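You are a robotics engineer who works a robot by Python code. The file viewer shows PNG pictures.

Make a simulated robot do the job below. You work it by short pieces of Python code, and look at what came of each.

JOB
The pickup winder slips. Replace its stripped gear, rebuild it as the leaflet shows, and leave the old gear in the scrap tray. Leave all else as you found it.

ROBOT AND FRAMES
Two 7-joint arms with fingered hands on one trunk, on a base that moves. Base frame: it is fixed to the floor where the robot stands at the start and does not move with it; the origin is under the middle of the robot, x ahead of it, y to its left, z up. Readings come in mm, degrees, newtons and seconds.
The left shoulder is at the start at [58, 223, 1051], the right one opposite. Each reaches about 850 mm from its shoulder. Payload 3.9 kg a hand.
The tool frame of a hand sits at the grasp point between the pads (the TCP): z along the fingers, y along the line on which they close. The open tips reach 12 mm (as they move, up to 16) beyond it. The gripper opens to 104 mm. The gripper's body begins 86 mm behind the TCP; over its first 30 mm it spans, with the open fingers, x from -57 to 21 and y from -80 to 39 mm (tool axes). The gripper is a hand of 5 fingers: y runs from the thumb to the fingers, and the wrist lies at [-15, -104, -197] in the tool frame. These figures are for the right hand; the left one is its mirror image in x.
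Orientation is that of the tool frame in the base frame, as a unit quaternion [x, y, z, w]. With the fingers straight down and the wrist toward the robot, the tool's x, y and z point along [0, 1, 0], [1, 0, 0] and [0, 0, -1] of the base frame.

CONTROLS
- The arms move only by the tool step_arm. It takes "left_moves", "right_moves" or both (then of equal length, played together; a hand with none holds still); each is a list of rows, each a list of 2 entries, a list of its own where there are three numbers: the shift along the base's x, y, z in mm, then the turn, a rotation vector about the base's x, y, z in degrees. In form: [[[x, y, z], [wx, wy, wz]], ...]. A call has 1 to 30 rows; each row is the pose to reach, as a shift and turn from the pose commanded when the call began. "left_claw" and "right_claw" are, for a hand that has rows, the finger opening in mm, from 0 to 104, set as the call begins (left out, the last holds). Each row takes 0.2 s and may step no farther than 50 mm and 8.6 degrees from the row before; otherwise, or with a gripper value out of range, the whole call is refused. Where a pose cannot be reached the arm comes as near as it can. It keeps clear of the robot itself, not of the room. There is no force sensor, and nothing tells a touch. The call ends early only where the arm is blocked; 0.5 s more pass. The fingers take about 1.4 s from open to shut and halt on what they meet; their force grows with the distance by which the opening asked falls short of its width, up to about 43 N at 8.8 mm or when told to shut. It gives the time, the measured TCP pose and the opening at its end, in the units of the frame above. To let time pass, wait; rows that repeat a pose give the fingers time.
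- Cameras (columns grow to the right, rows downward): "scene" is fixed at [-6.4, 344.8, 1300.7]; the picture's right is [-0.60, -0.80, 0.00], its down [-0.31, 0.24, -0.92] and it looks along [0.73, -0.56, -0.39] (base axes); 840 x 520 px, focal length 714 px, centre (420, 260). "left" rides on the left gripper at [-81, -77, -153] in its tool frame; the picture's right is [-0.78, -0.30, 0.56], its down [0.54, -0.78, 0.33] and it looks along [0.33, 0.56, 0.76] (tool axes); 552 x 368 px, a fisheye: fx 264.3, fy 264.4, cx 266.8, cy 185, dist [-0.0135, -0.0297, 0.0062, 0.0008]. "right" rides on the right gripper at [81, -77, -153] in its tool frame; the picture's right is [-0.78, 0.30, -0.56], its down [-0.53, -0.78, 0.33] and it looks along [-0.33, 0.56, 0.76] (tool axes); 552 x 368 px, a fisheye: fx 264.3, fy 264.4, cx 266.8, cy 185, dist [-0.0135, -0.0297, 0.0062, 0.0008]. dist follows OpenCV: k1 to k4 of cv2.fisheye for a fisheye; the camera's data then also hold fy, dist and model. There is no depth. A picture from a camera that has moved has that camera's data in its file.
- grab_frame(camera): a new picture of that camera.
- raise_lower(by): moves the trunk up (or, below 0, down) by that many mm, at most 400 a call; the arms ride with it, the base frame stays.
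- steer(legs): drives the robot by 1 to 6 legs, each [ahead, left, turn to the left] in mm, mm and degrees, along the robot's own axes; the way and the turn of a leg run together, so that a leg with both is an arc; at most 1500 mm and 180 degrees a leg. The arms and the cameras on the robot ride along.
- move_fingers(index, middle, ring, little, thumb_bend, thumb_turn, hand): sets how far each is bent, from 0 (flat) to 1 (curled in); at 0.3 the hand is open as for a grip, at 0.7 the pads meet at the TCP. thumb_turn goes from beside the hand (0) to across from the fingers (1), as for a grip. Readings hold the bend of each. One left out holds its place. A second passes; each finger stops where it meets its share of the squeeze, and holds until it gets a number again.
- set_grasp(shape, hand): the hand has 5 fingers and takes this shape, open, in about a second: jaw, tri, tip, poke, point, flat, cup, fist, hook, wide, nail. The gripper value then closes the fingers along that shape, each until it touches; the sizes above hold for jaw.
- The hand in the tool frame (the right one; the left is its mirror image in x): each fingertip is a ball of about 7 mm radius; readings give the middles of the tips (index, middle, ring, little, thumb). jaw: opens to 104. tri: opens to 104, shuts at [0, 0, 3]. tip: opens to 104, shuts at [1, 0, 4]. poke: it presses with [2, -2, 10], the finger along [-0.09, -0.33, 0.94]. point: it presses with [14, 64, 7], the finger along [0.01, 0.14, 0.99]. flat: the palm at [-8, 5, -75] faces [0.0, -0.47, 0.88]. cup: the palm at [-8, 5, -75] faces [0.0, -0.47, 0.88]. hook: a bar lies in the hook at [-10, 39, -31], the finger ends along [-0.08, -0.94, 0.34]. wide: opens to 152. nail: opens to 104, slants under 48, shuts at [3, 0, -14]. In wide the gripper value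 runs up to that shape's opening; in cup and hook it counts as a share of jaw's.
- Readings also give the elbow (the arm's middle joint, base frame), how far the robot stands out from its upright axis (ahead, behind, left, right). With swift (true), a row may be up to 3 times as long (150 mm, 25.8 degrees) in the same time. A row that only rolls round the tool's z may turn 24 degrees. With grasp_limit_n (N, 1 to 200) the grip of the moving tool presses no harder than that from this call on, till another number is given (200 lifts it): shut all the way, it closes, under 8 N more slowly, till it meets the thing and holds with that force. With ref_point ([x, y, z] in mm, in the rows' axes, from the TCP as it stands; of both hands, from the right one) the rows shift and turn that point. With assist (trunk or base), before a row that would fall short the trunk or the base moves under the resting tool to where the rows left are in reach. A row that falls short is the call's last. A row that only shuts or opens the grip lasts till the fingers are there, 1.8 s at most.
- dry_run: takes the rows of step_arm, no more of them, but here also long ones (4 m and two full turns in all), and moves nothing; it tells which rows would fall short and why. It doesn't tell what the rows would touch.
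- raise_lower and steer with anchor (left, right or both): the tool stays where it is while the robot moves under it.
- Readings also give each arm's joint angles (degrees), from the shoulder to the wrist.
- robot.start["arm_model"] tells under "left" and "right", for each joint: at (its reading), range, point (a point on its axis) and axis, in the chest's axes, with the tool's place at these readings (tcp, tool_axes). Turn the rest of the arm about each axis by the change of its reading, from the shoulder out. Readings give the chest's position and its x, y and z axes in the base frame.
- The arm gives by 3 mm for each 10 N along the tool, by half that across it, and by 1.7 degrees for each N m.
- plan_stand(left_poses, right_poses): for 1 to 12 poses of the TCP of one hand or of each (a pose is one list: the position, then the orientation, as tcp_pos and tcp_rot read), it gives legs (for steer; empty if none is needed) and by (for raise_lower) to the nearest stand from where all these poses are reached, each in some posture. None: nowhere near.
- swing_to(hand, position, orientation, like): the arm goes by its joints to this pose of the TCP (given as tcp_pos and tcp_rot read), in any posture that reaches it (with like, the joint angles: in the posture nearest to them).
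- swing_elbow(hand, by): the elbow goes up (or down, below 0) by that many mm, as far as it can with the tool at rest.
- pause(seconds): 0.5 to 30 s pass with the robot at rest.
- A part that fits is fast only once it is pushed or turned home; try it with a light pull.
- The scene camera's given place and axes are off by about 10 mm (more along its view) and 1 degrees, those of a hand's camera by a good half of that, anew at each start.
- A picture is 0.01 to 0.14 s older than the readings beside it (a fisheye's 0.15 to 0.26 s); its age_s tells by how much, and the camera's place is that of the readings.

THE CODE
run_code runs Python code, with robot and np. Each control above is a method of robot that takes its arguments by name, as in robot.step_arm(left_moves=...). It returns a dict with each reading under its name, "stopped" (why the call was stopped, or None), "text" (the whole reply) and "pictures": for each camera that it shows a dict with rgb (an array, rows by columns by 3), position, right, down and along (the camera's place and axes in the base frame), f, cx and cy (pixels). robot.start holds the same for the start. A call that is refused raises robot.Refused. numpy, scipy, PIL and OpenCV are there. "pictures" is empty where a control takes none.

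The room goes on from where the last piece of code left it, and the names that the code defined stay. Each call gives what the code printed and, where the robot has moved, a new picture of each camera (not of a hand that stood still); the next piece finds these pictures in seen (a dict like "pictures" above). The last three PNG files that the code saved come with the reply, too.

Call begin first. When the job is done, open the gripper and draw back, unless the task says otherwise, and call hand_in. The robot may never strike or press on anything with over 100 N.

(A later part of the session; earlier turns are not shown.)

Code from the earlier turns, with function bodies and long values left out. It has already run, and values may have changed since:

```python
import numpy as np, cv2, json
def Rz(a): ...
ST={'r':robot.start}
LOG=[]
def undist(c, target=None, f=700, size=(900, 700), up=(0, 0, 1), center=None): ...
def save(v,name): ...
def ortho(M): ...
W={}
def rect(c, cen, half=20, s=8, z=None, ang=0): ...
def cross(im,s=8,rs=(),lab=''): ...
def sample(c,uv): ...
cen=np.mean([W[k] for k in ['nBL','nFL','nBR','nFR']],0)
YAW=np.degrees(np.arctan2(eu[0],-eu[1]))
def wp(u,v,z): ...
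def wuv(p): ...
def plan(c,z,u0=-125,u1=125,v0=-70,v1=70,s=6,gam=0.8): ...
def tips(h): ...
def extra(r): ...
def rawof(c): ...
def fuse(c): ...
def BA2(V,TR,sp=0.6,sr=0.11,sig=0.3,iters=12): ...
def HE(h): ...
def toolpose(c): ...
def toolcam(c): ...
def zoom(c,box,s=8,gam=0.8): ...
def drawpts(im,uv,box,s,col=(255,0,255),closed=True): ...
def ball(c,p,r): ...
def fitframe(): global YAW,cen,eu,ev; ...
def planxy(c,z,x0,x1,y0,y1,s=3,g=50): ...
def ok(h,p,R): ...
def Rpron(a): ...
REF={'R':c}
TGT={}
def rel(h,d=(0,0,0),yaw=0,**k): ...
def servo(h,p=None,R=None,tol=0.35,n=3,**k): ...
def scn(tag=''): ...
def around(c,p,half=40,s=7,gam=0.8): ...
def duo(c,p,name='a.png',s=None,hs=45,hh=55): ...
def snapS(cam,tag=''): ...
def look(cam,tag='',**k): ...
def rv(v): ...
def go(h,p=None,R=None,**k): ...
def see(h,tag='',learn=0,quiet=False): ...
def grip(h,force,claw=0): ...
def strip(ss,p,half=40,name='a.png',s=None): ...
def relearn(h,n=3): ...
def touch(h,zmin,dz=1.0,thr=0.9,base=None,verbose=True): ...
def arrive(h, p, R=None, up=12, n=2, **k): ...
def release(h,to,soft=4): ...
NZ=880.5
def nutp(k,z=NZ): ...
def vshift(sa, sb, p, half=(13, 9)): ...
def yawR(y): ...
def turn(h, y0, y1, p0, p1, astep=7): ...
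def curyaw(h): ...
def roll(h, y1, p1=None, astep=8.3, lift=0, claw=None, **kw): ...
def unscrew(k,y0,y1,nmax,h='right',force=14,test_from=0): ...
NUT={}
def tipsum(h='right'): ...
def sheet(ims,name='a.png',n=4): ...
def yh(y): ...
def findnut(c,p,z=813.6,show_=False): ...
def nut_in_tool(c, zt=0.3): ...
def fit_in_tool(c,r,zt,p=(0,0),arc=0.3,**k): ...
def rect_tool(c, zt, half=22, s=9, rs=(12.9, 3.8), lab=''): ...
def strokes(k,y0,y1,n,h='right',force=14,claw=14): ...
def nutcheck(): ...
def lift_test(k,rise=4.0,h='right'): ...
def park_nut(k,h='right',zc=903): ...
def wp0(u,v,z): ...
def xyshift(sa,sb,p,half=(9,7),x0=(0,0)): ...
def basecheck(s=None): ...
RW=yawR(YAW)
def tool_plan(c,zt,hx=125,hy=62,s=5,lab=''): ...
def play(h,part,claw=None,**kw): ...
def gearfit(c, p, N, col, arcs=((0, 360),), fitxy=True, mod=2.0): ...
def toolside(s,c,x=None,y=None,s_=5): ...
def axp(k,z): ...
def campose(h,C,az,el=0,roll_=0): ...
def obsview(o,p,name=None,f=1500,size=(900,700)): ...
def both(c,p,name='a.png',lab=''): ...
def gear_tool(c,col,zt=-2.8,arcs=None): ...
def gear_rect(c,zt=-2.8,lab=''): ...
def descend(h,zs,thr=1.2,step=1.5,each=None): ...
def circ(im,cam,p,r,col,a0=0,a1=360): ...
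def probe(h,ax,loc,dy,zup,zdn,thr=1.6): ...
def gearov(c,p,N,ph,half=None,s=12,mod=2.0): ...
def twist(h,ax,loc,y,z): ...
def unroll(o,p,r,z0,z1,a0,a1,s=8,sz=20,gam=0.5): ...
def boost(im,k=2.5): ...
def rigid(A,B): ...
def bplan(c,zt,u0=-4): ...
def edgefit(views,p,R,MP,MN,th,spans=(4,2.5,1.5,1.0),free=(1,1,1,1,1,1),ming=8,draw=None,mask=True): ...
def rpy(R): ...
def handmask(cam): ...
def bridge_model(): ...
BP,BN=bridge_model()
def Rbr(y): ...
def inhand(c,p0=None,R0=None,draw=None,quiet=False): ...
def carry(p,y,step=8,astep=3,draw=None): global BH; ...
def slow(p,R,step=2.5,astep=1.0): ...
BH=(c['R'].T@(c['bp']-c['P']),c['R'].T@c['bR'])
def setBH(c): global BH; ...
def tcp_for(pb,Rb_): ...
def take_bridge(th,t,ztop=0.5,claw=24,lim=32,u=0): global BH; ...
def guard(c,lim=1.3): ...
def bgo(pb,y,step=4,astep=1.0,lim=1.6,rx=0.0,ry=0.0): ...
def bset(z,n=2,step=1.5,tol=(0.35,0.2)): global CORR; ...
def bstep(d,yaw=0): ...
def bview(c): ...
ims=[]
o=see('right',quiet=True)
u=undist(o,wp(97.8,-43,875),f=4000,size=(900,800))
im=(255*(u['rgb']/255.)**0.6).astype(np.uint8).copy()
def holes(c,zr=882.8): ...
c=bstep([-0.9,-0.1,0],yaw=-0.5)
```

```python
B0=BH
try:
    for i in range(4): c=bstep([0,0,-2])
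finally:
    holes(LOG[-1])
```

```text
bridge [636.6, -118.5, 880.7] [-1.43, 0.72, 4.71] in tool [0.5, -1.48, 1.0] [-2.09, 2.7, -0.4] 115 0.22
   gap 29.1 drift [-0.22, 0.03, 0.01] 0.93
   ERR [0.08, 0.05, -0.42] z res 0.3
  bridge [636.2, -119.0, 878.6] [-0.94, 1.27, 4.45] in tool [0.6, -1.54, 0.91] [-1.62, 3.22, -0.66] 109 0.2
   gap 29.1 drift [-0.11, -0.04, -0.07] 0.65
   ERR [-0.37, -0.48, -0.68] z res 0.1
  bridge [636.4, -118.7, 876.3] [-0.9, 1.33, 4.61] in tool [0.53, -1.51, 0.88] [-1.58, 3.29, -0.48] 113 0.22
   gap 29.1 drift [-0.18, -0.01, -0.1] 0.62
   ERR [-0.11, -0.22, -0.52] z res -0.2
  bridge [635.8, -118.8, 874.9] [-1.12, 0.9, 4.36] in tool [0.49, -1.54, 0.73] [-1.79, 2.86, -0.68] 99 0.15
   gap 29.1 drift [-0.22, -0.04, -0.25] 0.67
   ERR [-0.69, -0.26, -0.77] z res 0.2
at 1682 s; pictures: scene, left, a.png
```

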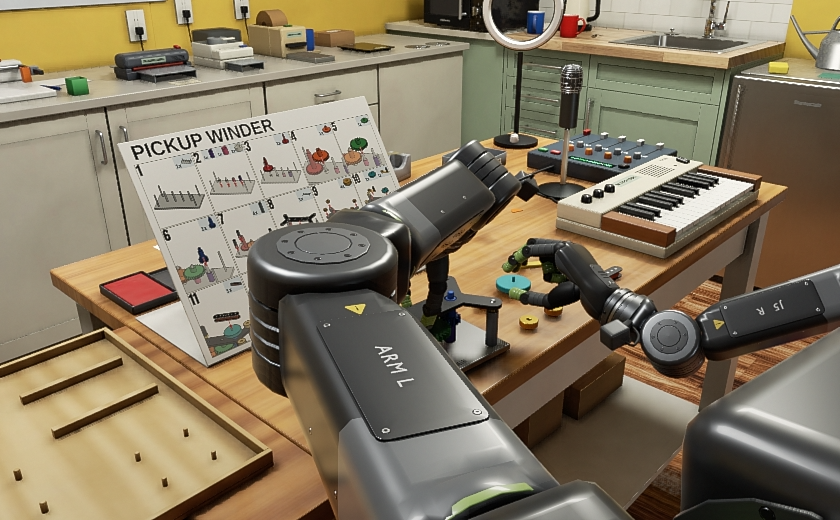

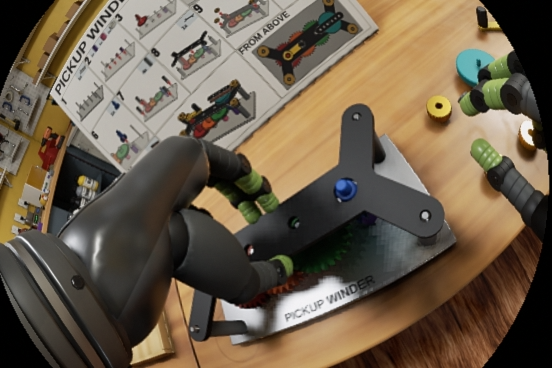

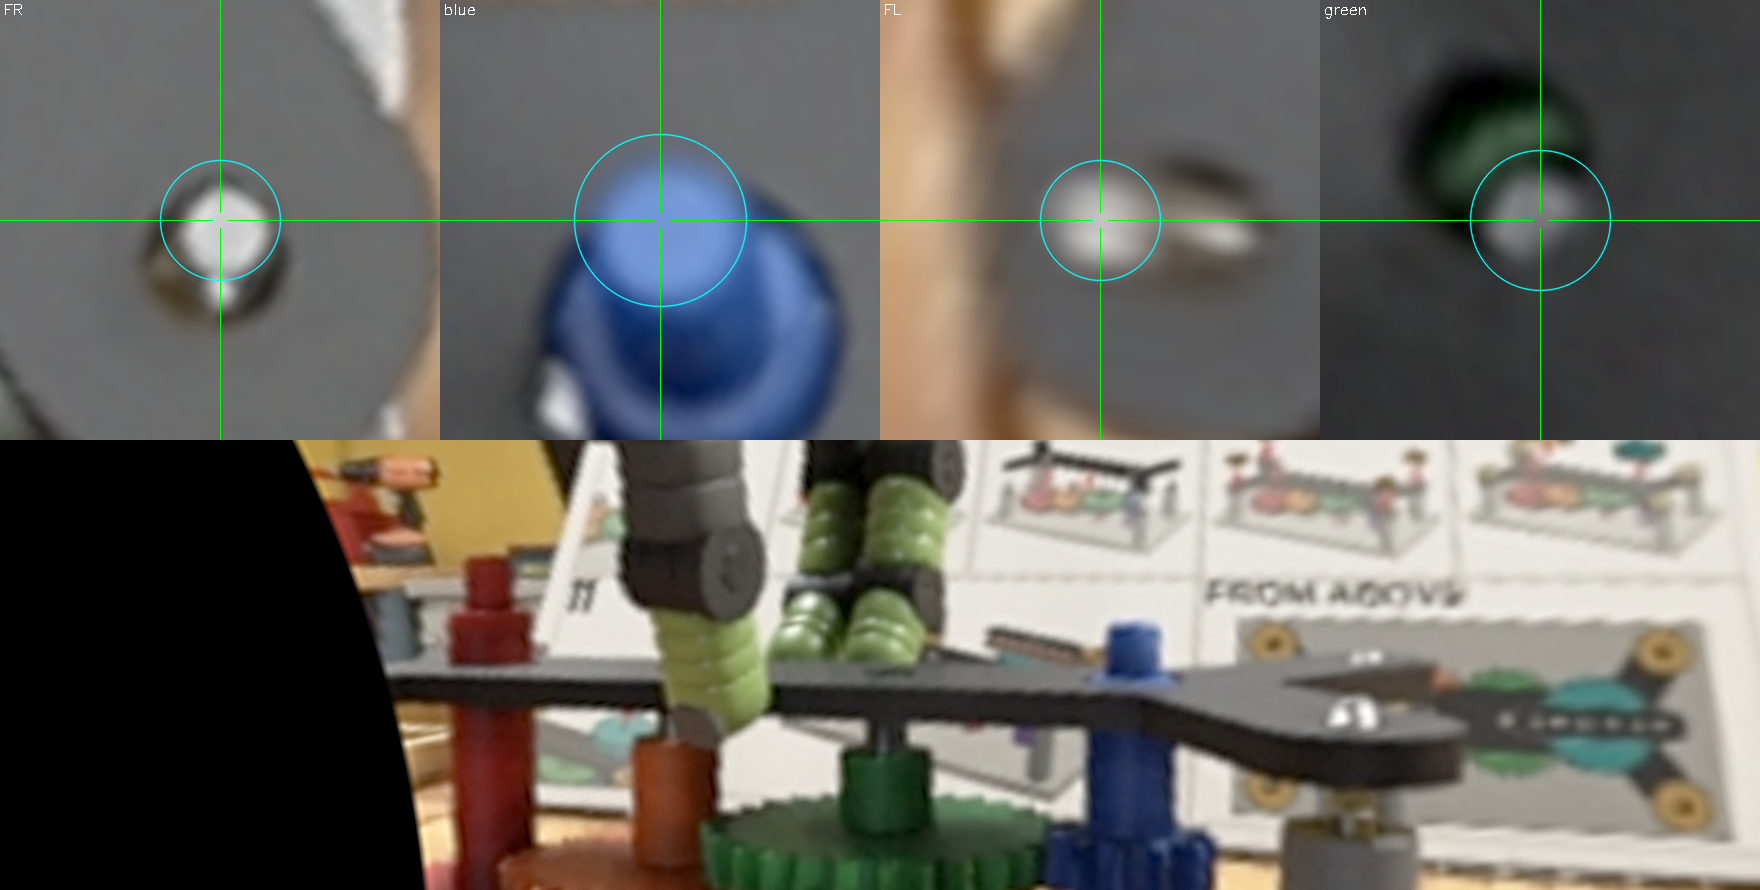

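```python
B0=BH
try:
    c=bstep([0.4,0.1,-2],yaw=0.2); c=bstep([0,0,-2]); c=bstep([0,0,-1.8]); c=bstep([0,0,-1.2])
except Exception as e: print(e)
go('left',claw=40); go('left',claw=52); c=see('left'); inhand(c)
rel('left',[0,0,15],step=5); rel('left',[0,0,45],step=12); c=see('left'); inhand(c,np.r_[cen[:2],867.8],Rz(YAW)); holes(c)
```

```text
bridge [636.4, -119.2, 873.3] [-1.49, 0.69, 4.75] in tool [0.3, -1.62, 0.9] [-2.14, 2.65, -0.22] 101 0.16
   gap 29.2 drift [-0.19, -0.07, 0.16] 0.63
   ERR [-0.17, -0.66, -0.38] z res 0.8
  bridge [636.0, -118.7, 870.6] [-1.7, 0.5, 5.07] in tool [0.2, -1.69, 0.99] [-2.34, 2.47, 0.07] 109 0.24
   gap 29.6 drift [-0.29, -0.14, 0.25] 1.03
   ERR [-0.53, -0.16, -0.06] z res 0.2
  bridge [635.9, -118.6, 869.3] [-1.13, 0.95, 5.09] in tool [0.16, -1.41, 0.85] [-1.78, 2.88, 0.09] 103 0.13
   gap 29.7 drift [-0.33, 0.13, 0.12] 0.76
   ERR [-0.61, -0.07, -0.04] z res 0.5
  bridge [636.4, -119.0, 868.7] [-1.29, 1.86, 4.61] in tool [0.15, -1.38, 0.65] [-1.92, 3.83, -0.45] 101 0.2
   gap 26.7 drift [-0.35, 0.16, -0.08] 1.01
   ERR [-0.17, -0.43, -0.52] z res 1.0
see left 631  tool [637.6, -119.2, 868.8] off tgt [-0.6, 0.0, 0.4] [0.2, -0.2, -0.2] gap 50.0 tips [[-8.3, 33.2, 4.5], [8.8, 33.1, 4.0], [0.5, -34.3, 2.8]]
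  bridge [635.9, -118.9, 868.6] [-1.19, 1.67, 4.61] in tool [0.37, -1.7, 0.13] [-1.84, 3.63, -0.41] 94 0.23
see left 632  tool [637.6, -119.2, 928.9] off tgt [-0.5, -0.1, 0.5] [0.2, -0.2, -0.2] gap 50.0 tips [[-8.3, 33.2, 4.5], [8.8, 33.1, 4.0], [0.5, -34.3, 2.8]]
  bridge [635.9, -119.2, 869.2] [-0.96, 0.93, 4.63] in tool [-0.52, -3.82, 59.64] [-1.62, 2.9, -0.4] 111 0.19
at 1693 s; pictures: scene, left, a.png
```

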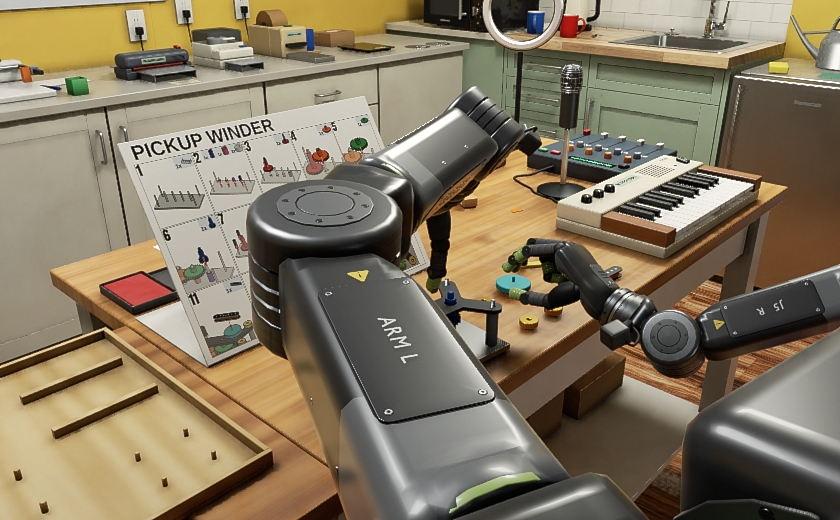

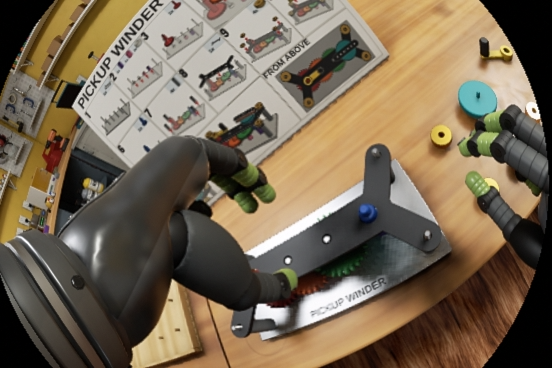

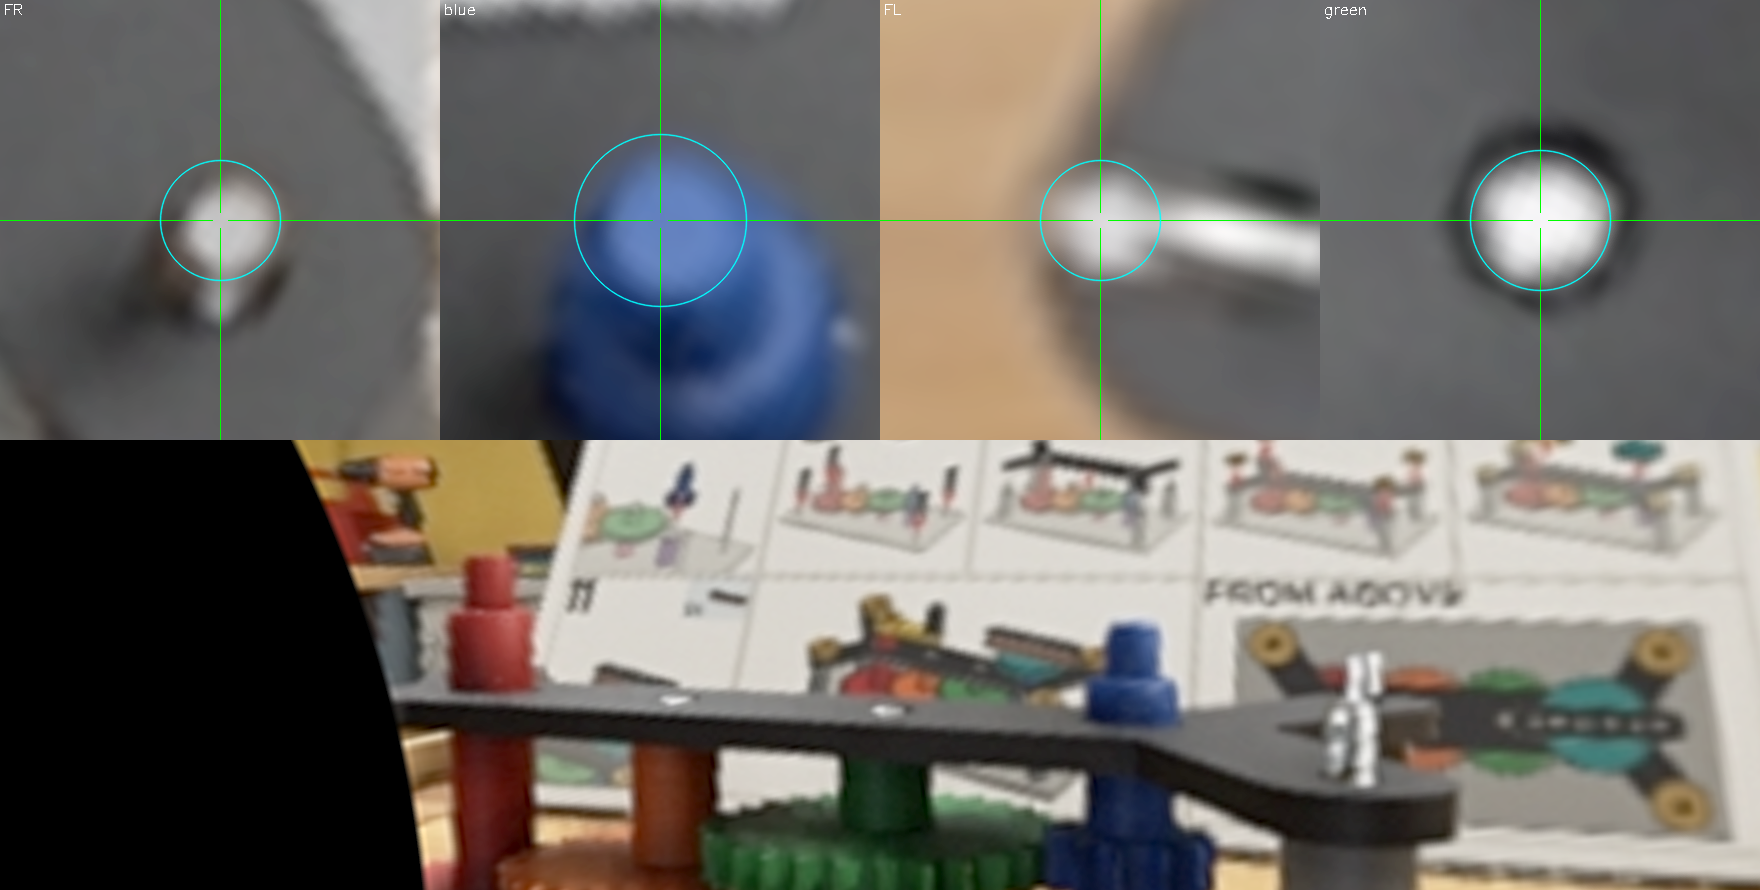

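```python
rel('left',[0,0,30]); go('left',[560,380,960],yawR(-10))
rel('right',[-30,-70,100]); 
go('right',[620,-320,960],RW,claw=40); c=see('right',learn=0.5)
basecheck()
s_=scn()
p1,R1,n,m=edgefit([s_],np.r_[cen[:2],867.3],Rz(YAW),BP,BN,6); print('scene',p1,rpy(R1),n,m)
p1,R1,n,m=edgefit([LOG[348]],np.r_[cen[:2],867.3],Rz(YAW),BP,BN,6); print('scene before',p1,rpy(R1),n,m)
save(np.hstack([around(LOG[348],wp(0,0,850),115,4)[:700],around(s_,wp(0,0,850),115,4)[:700]]),'a.png')
print(NUT,W)
```

```text
see right 634  tool [619.5, -319.9, 960.9] off tgt [-0.5, 0.1, 0.9] [-0.3, -0.0, 0.1] gap 39.6 tips [[7.6, 27.3, 3.8], [-8.8, 26.5, 4.6], [0.4, -28.0, 3.3]]
base shift [([0.53, 0.66], 0.21), ([0.08, 0.12], 0.2), ([0.67, 0.14], 0.13)]
scene [ 636.6 -118.3  867.8] [-0.1  0.1  4.8] 159 0.11538310960051146
scene before [ 637.1 -118.5  867.7] [-0.1  0.1  5.1] 154 0.10172143116118626
{'nFR': array([ 618.5, -305.4,  813.6]), 'nBR': array([ 700.4, -291.9,  813.6]), 'nFL': array([ 625.3, -361.2,  813.6]), 'nBL': array([ 659.2, -428.7,  813.6])} {'nBL': array([670.5, -17.3, 880.2]), 'nFL': array([585.1, -24.9, 880.1]), 'nBR': array([ 688.1, -212.1,  880.2]), 'nFR': array([ 602.4, -219.8,  880.2]), 'hub': array([630.5, -56.2, 895.1])}
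at 1704 s; pictures: scene, right, left, a.png
```

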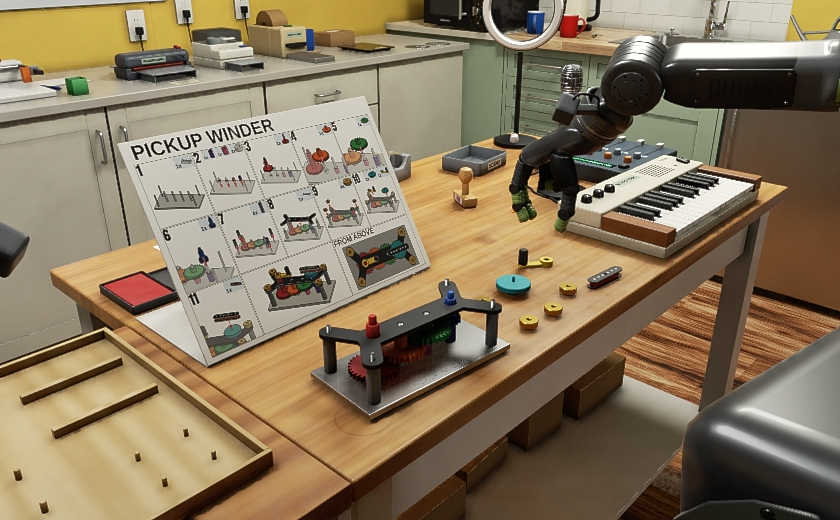

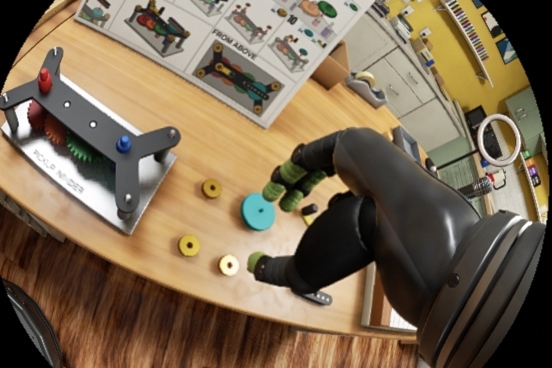

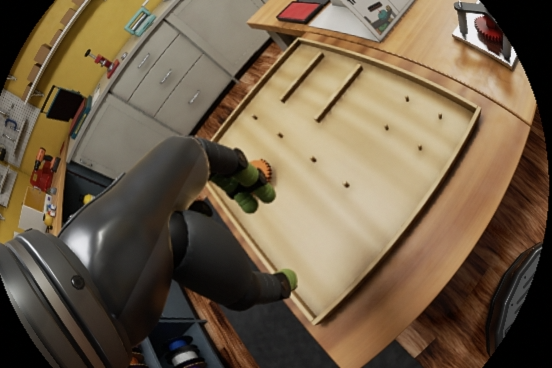

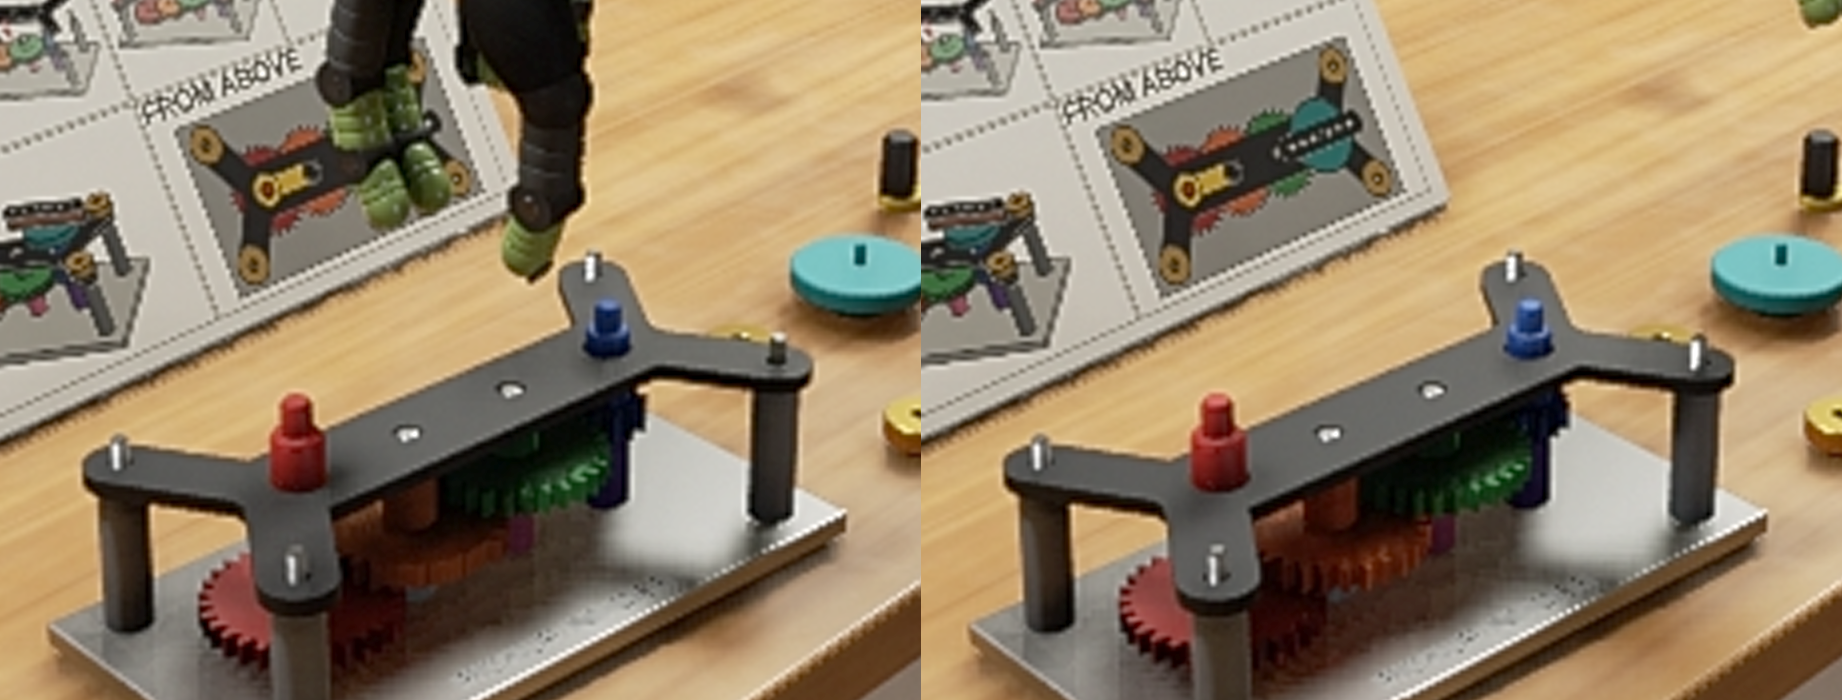

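```python
def studpos(c,k):
    p=nutp(k,877); im=rect(c,p,5,10).astype(float); g=im.min(2); 
    Y,X=np.mgrid[:100,:100]; w=np.clip(g-0.5*(np.percentile(g,97)+np.median(g)),0,None)*(np.hypot(X-50,Y-50)<30)
    d=np.array([(50-(w*Y).sum()/w.sum())/10,(50-(w*X).sum()/w.sum())/10]); return d
ims=[];SV={}
for k in ('nFR','nBR','nBL','nFL'):
    go('right',nutp(k,915),RW,claw=56); c=see('right',learn=0.5); SV[k]=c
    d=studpos(c,k); print(k,d); ims.append(cross(rect(c,nutp(k,877),10,20,ang=0),20,(3,),k))
go('right',[640,-330,915]); go('right',[640,-380,860]); c=see('right',learn=0.5)
b=np.hstack([obsview(c,NUT[k]-[0,0,5],f=1900,size=(400,400)) for k in ('nFR','nBR','nFL','nBL')])
save(np.vstack([np.hstack(ims),b]),'a.png')
```

```text
see right 637  tool [602.9, -220.4, 915.2] off tgt [0.5, -0.5, 0.2] [-0.3, -0.0, 0.0] gap 53.3 tips [[9.5, 34.6, 3.7], [-8.8, 35.4, 3.4], [-0.5, -35.0, 2.4]]
nFR [-0.4 -0.3]
see right 638  tool [688.8, -211.8, 915.1] off tgt [0.7, 0.3, 0.1] [0.2, -0.1, 0.1] gap 54.0 tips [[9.5, 34.6, 3.7], [-8.8, 35.4, 3.4], [-0.5, -35.0, 2.4]]
nBR [-0.3 -0.2]
see right 639  tool [670.9, -18.0, 915.0] off tgt [0.4, -0.7, 0.0] [0.1, -0.0, -0.0] gap 54.0 tips [[7.7, 35.2, 4.0], [-8.8, 35.4, 3.4], [-0.5, -35.0, 2.4]]
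nBL [0.2 0.1]
see right 640  tool [585.5, -24.9, 915.1] off tgt [0.5, 0.0, 0.1] [0.2, -0.0, -0.1] gap 54.0 tips [[7.7, 35.2, 4.0], [-8.8, 35.4, 3.4], [-0.5, -35.0, 2.4]]
nFL [ 0.1 -0. ]
see right 641  tool [639.2, -379.5, 859.9] off tgt [-0.8, 0.5, -0.1] [0.2, -0.0, -0.0] gap 54.0 tips [[7.7, 35.2, 4.0], [-8.8, 35.4, 3.4], [-0.5, -35.0, 2.4]]
at 1717 s; pictures: scene, right, a.png
```

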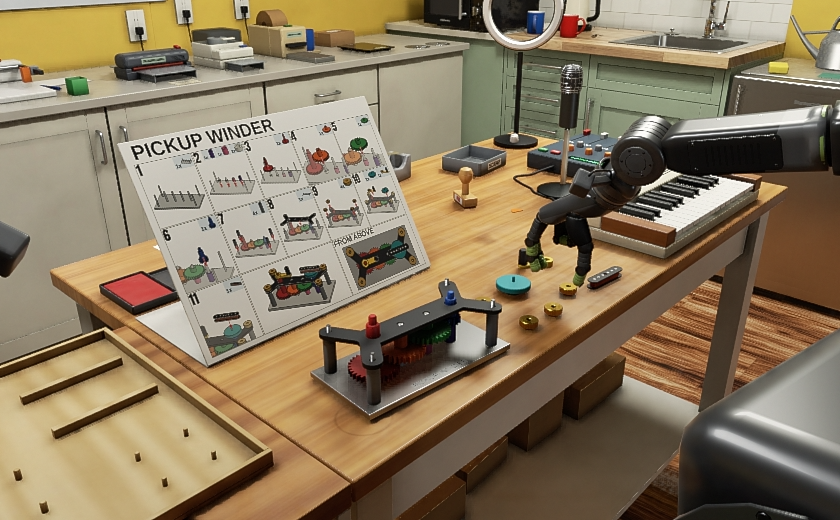

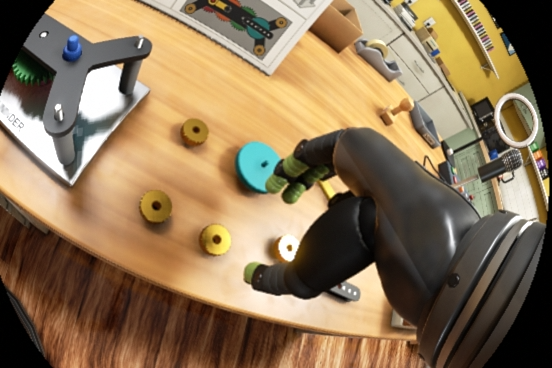

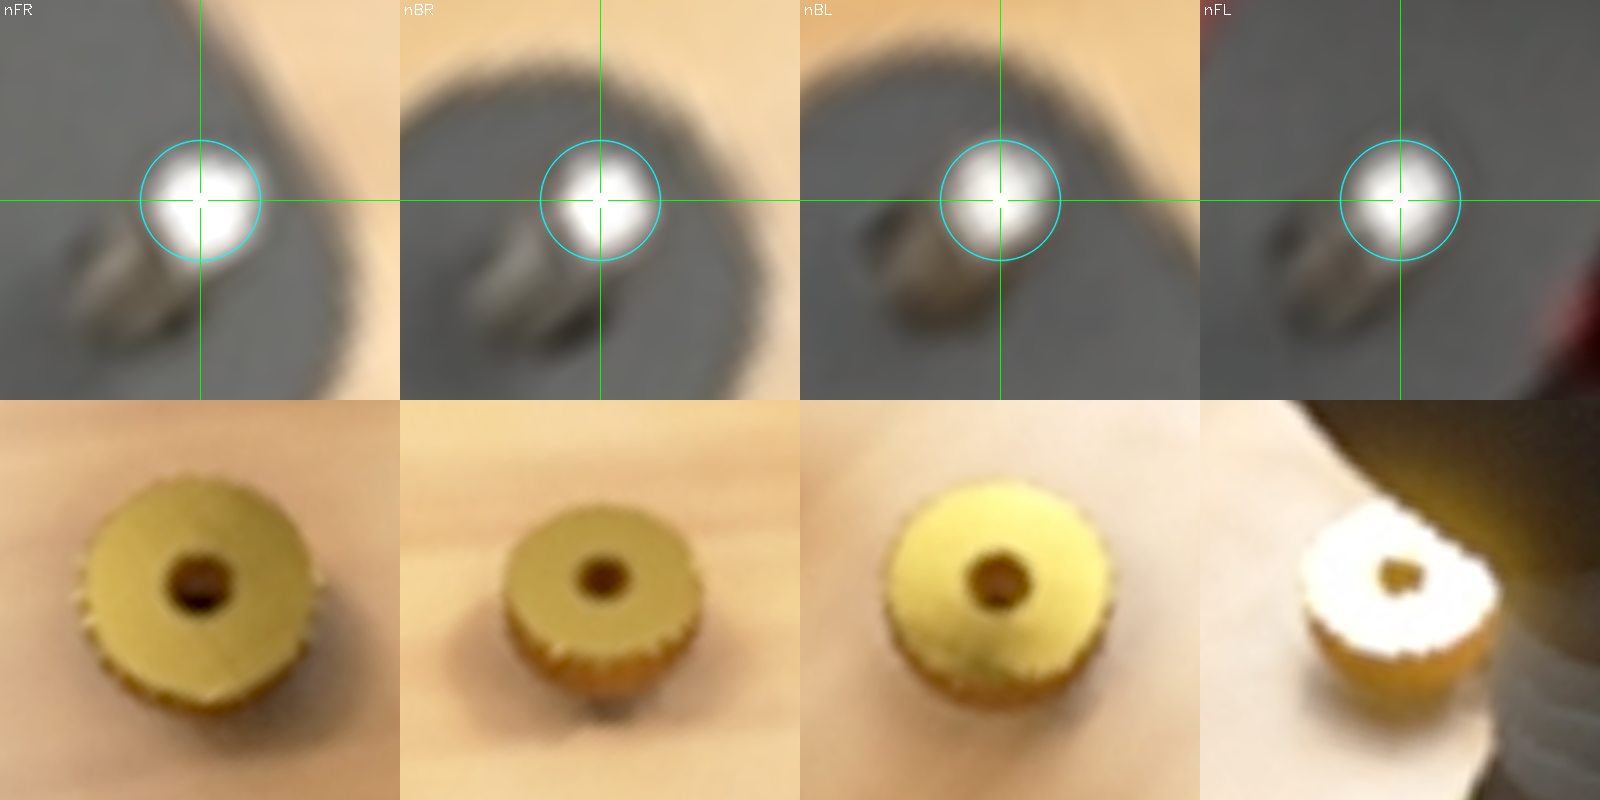

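```python
for k,d in (('nFR',(-0.4,-0.3)),('nBR',(-0.3,-0.2)),('nBL',(0.2,0.1)),('nFL',(0.1,0))): W[k]=W[k]+np.r_[d,0]
def pick_nut(k,h='right'):
    p=NUT[k].copy(); go(h,np.r_[p[:2],845],RW,claw=40); c=see(h,learn=0.6,quiet=True); p=findnut(c,p); print('nut at',np.round(p,1),'was',np.round(NUT[k],1))
    assert np.linalg.norm(p-NUT[k])<2.5
    c=arrive(h,np.r_[p[:2],812.6],RW,up=14); ims=[rect_tool(c,-1.2)]
    go(h,claw=30); go(h,claw=16,grasp_limit_n=14); c=see(h); ims.append(rect_tool(c,-1.2))
    rel(h,[0,0,6],step=3); c=see(h,quiet=True); ims.append(rect_tool(c,-1.2)); print(fit_in_tool(c,12.9,-1.2),fit_in_tool(c,3.8,-1.2,arc=None),ST['r'][h+'_finger_gap'])
    if ST['r'][h+'_finger_gap']<17: sheet(ims); raise RuntimeError('lost')
    return ims
def hover_nut(k,ims,h='right'):
    go(h,np.r_[TGT[h][0][:2],908],step=12); go(h,nutp(k,908),step=14); c=see(h,learn=0.6,quiet=True)
    off=fit_in_tool(c,12.9,-1.2); print('in tool',off,fit_in_tool(c,3.8,-1.2,arc=None),ST['r'][h+'_finger_gap'])
    assert np.linalg.norm(off[:2])<2.5
    off=np.r_[off[:2],0]; xy=nutp(k,0)-RW@off
    for z in (897,893.5,890.5):
        go(h,xy+[0,0,z],step=4); c=see(h,learn=0.4,quiet=True); print(z,np.round(c['P']-TGT[h][0],1))
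    ims.append(rect_tool(c,-1.2)); return c,off
ims=pick_nut('nFR'); c,noff=hover_nut('nFR',ims); sheet(ims); 
s_=duo(c,nutp('nFR',882),name='b.png',hs=35,hh=30)
```

```text
circle [618.72, -305.41, 813.6, 12.9] n 28 mad 0.19
nut at [ 618.7 -305.4  813.6] was [ 618.5 -305.4  813.6]
see right 645  tool [618.4, -305.4, 812.8] off tgt [-0.3, -0.0, 0.2] [0.1, -0.0, -0.0] gap 38.7 tips [[8.8, 27.6, 3.8], [-9.2, 27.3, 3.7], [-0.2, -27.9, 2.7]]
see right 646  tool [618.5, -305.4, 812.6] off tgt [-0.3, 0.0, 0.0] [0.1, -0.1, -0.0] gap 20.8 tips [[8.4, 17.3, 3.5], [-8.2, 15.7, 3.8], [-0.1, -15.9, 2.2]]
[-0.1  1.3 -1.2 12.9] [-0.1  1.3 -1.2  3.8] 20.8
in tool [-0.3  0.5 -1.2 12.9] [-0.2  1.  -1.2  3.8] 19.7
897 [-0.3 -0.3  0.2]
893.5 [-0.1 -0.3 -0. ]
890.5 [0.  0.2 0.1]
at 1735 s; pictures: scene, right, a.png, b.png
```

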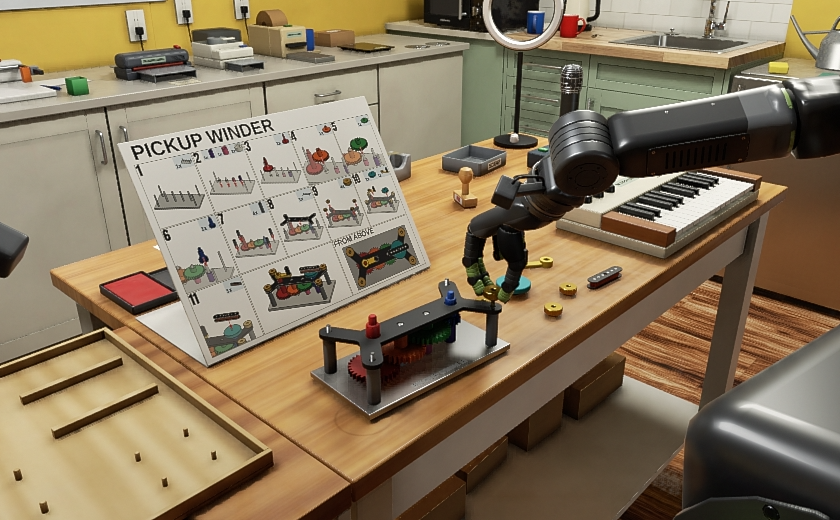

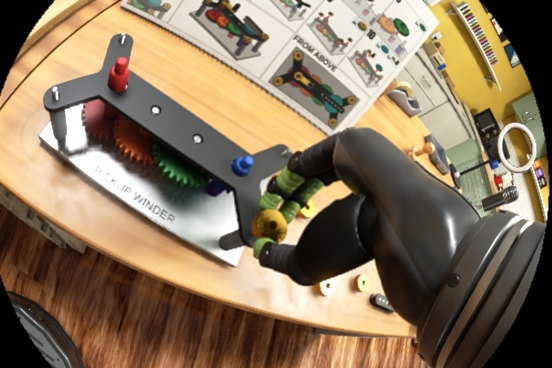

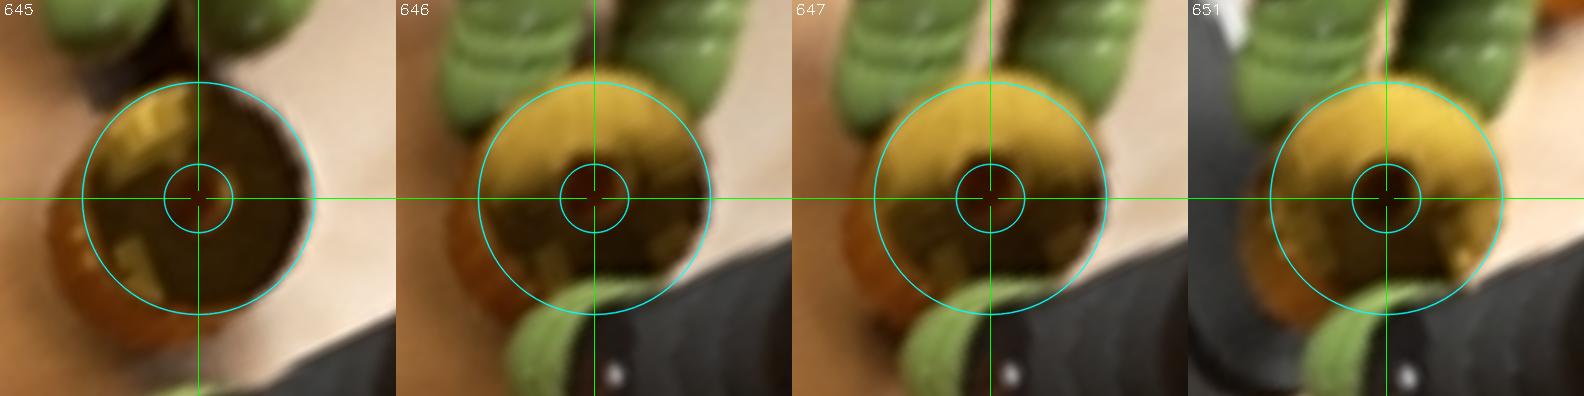

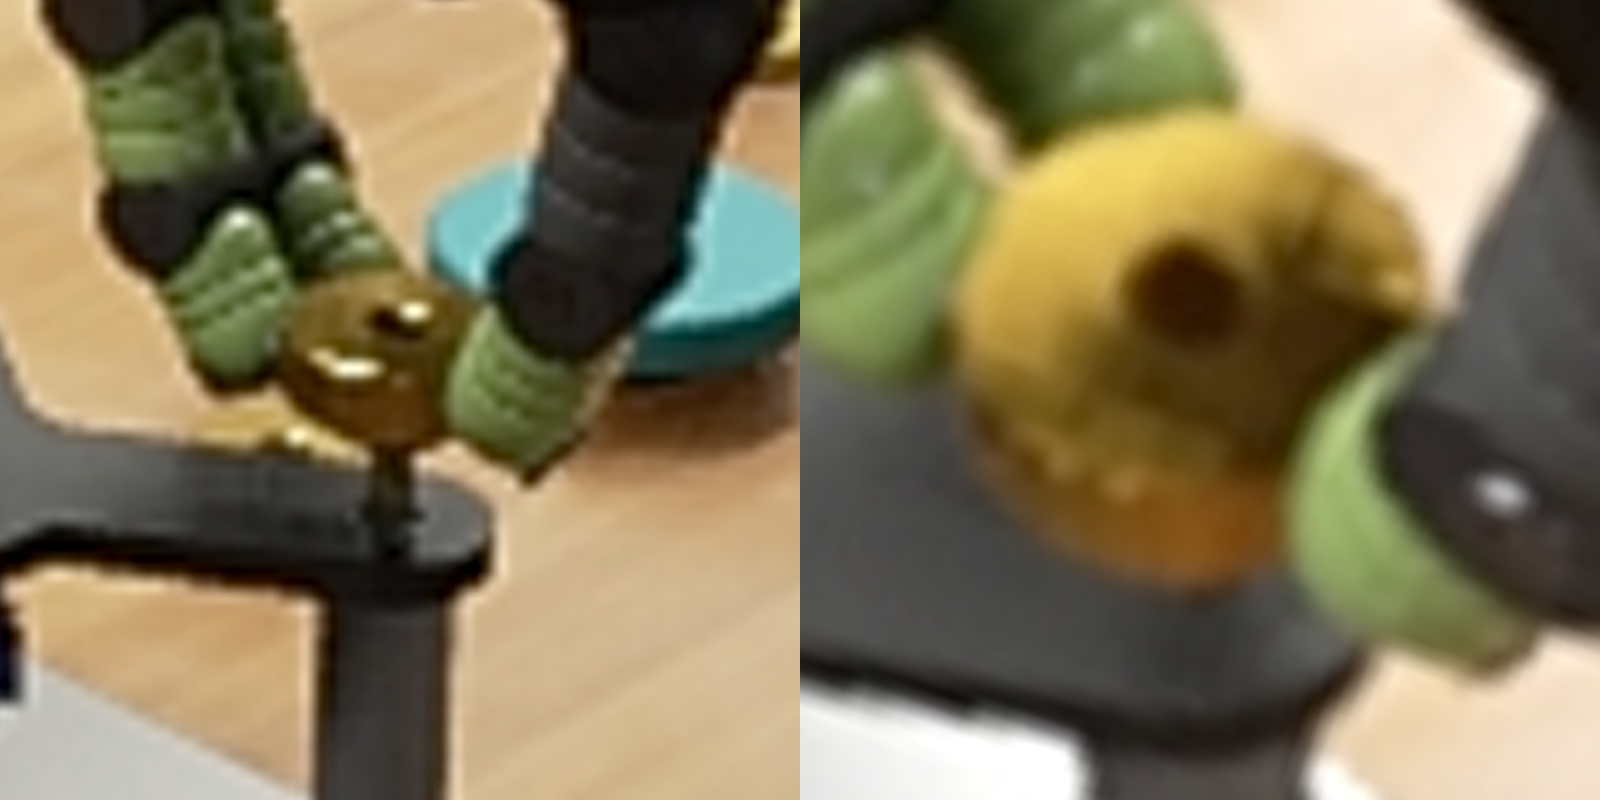

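```python
rel('right',[-0.8,-0.2,0]); ims=[]
okk,c=descend('right',[889,887.5,886,884.5,883],thr=1.2,each=lambda c:ims.append(rect_tool(c,-1.2,half=18)))
sheet(ims); s_=duo(c,nutp('nFR',880),name='b.png',hs=35,hh=30); print(c['tips'][[0,1,4]],ST['r']['right_finger_gap'])
```

```text
z 889: [-0.3, 0.1, -0.1]; z 887.5: [-0.1, -0.2, 0.2]; z 886: [0.3, 0.0, -0.5]; z 884.5: [0.7, -0.2, -0.0]; z 883: [0.5, 0.0, 0.1]; 
[[  7.7  17.    4.1]
 [ -8.8  15.7   3.9]
 [  0.1 -16.1   2.5]] 19.7
at 1741 s; pictures: scene, right, a.png, b.png
```

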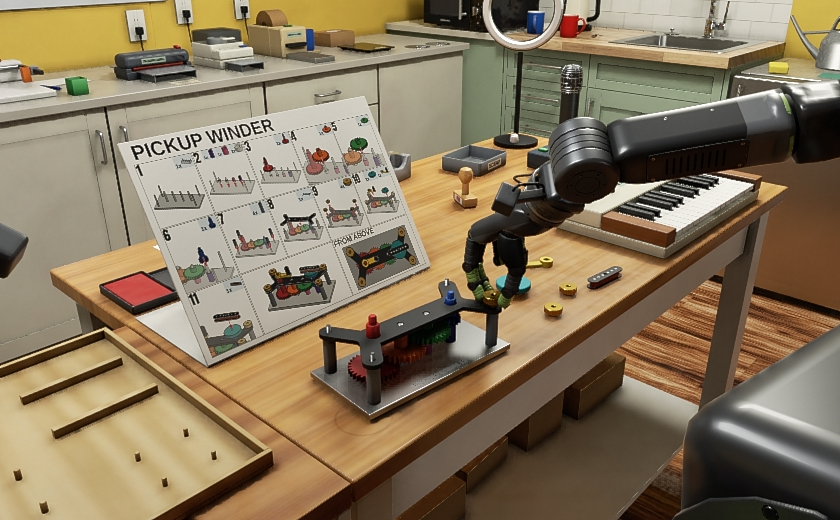

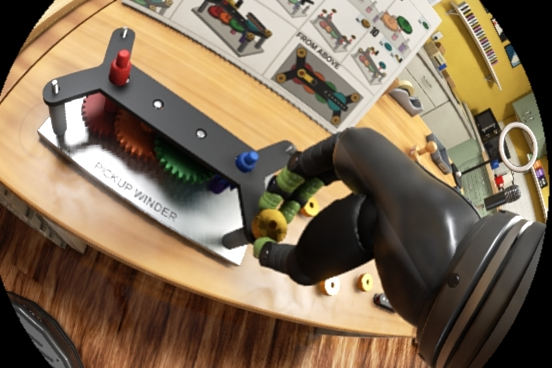

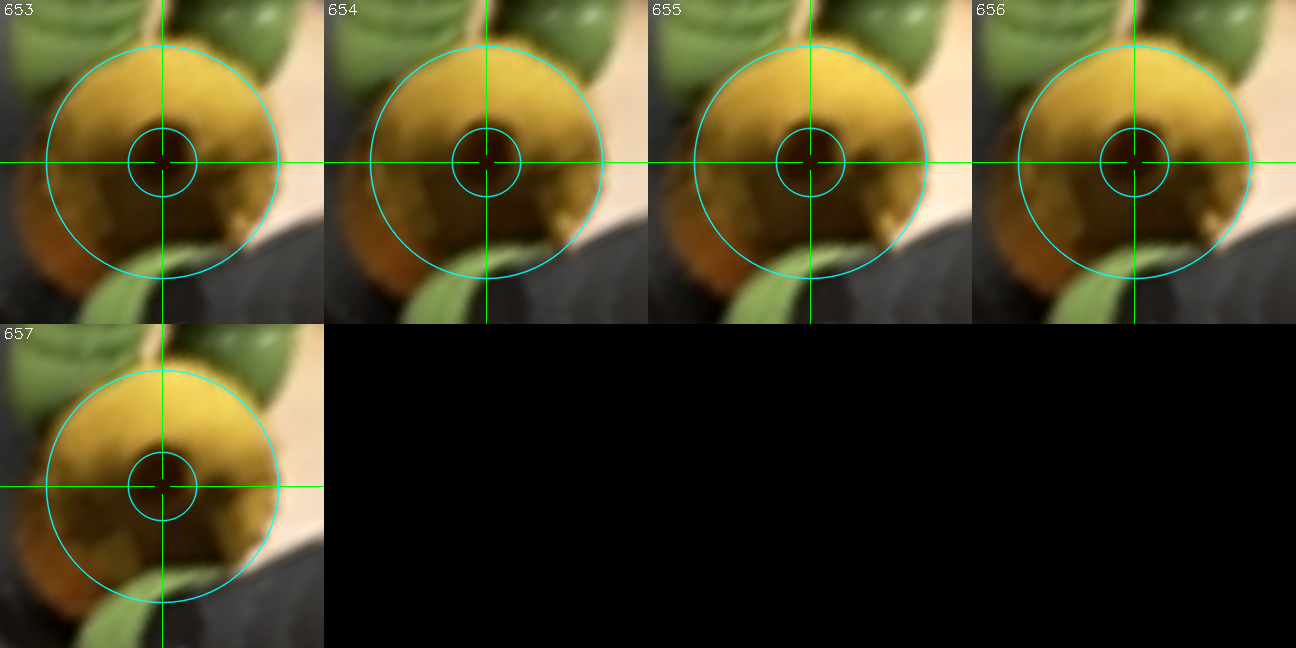

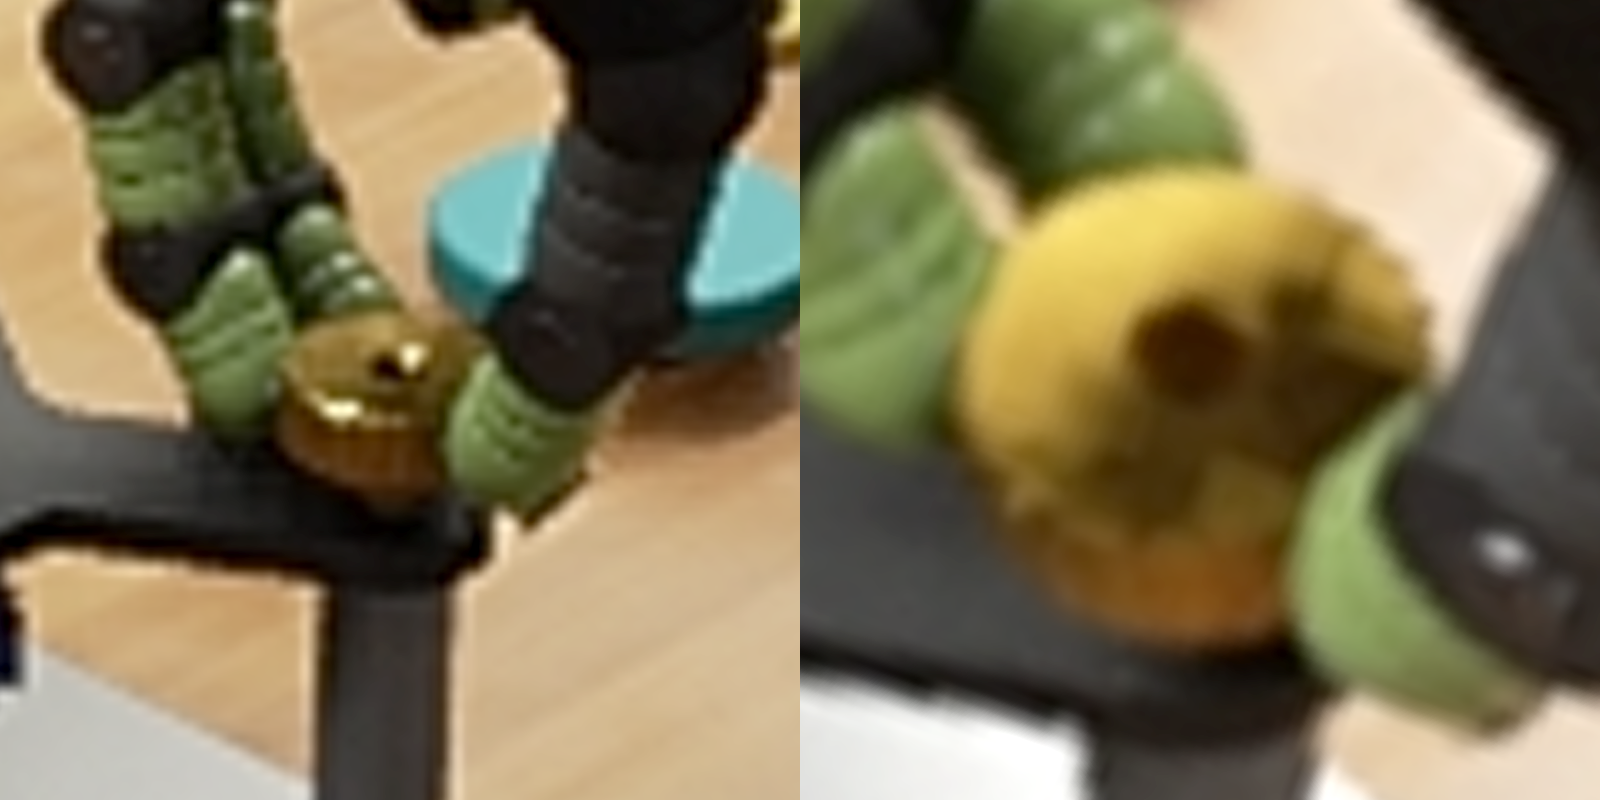

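```python
IN={k:0 for k in NUT}
def start_nut(k,y0,h='right'):
    go(h,nutp(k,882.4)-RW@np.r_[noff[:2]*0.6,0],step=1); roll(h,y0,nutp(k,882.3)); IN[k]+=YAW-y0
    c=see(h); go(h,claw=40); return c
def tighten(k,y0,y1,n,h='right',force=14,claw=14,zfix=None):
    for i in range(n):
        rise=max(0,4-IN[k]/360); rise1=max(0,4-(IN[k]+y1-y0)/360)
        z0=NZ-0.4+rise; z1=NZ-0.4+rise1-0.3
        roll(h,y1,nutp(k,z0))
        if i%3==0: c=see(h,learn=0.5,quiet=True); go(h,nutp(k,z0),step=5)
        go(h,claw=claw,grasp_limit_n=force); IN[k]+=y1-y0
        roll(h,y0,nutp(k,z1)); print(k,round(IN[k]),ST['r'][h+'_finger_gap'],end='; ')
        go(h,claw=40)
def upcheck(k,h='right'):
    z=TGT[h][0][2]; roll(h,-30,nutp(k,z)); go(h,nutp(k,925),step=10); print(); s=nutcheck(); basecheck(s); return s
c=start_nut('nFR',-55)
s0=upcheck('nFR')
go('right',nutp('nFR',884),step=8)
tighten('nFR',-55,95,3)
s1=upcheck('nFR')
save(np.hstack([around(x,nutp('nFR',876),22,12) for x in (REF['scene2'],s0,s1)]),'a.png')
```

```text
see right 659  tool [602.2, -219.1, 883.2] off tgt [0.1, 1.0, 0.9] [-0.3, 0.0, -0.1] gap 19.7 tips [[8.9, 16.6, 3.5], [-8.8, 15.7, 3.9], [-1.4, -16.7, 2.8]]

{'nFR': (-1.9, 0.44), 'nBR': (-0.4, 0.65), 'nFL': (0.45, 0.19), 'nBL': (0.85, 0.68)} base (0.25, 0.87) (0.1, 0.95)
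base shift [([0.54, 0.66], 0.21), ([0.08, 0.1], 0.22), ([0.67, 0.14], 0.13)]
nFR 210 21.0; nFR 360 16.6; nFR 510 19.1; 
{'nFR': (-3.0, 0.47), 'nBR': (-0.45, 0.65), 'nFL': (0.45, 0.19), 'nBL': (0.85, 0.68)} base (0.25, 0.88) (0.1, 0.95)
base shift [([0.52, 0.59], 0.23), ([0.13, 0.05], 0.22), ([0.65, 0.13], 0.13)]
at 1788 s; pictures: scene, right, a.png
```

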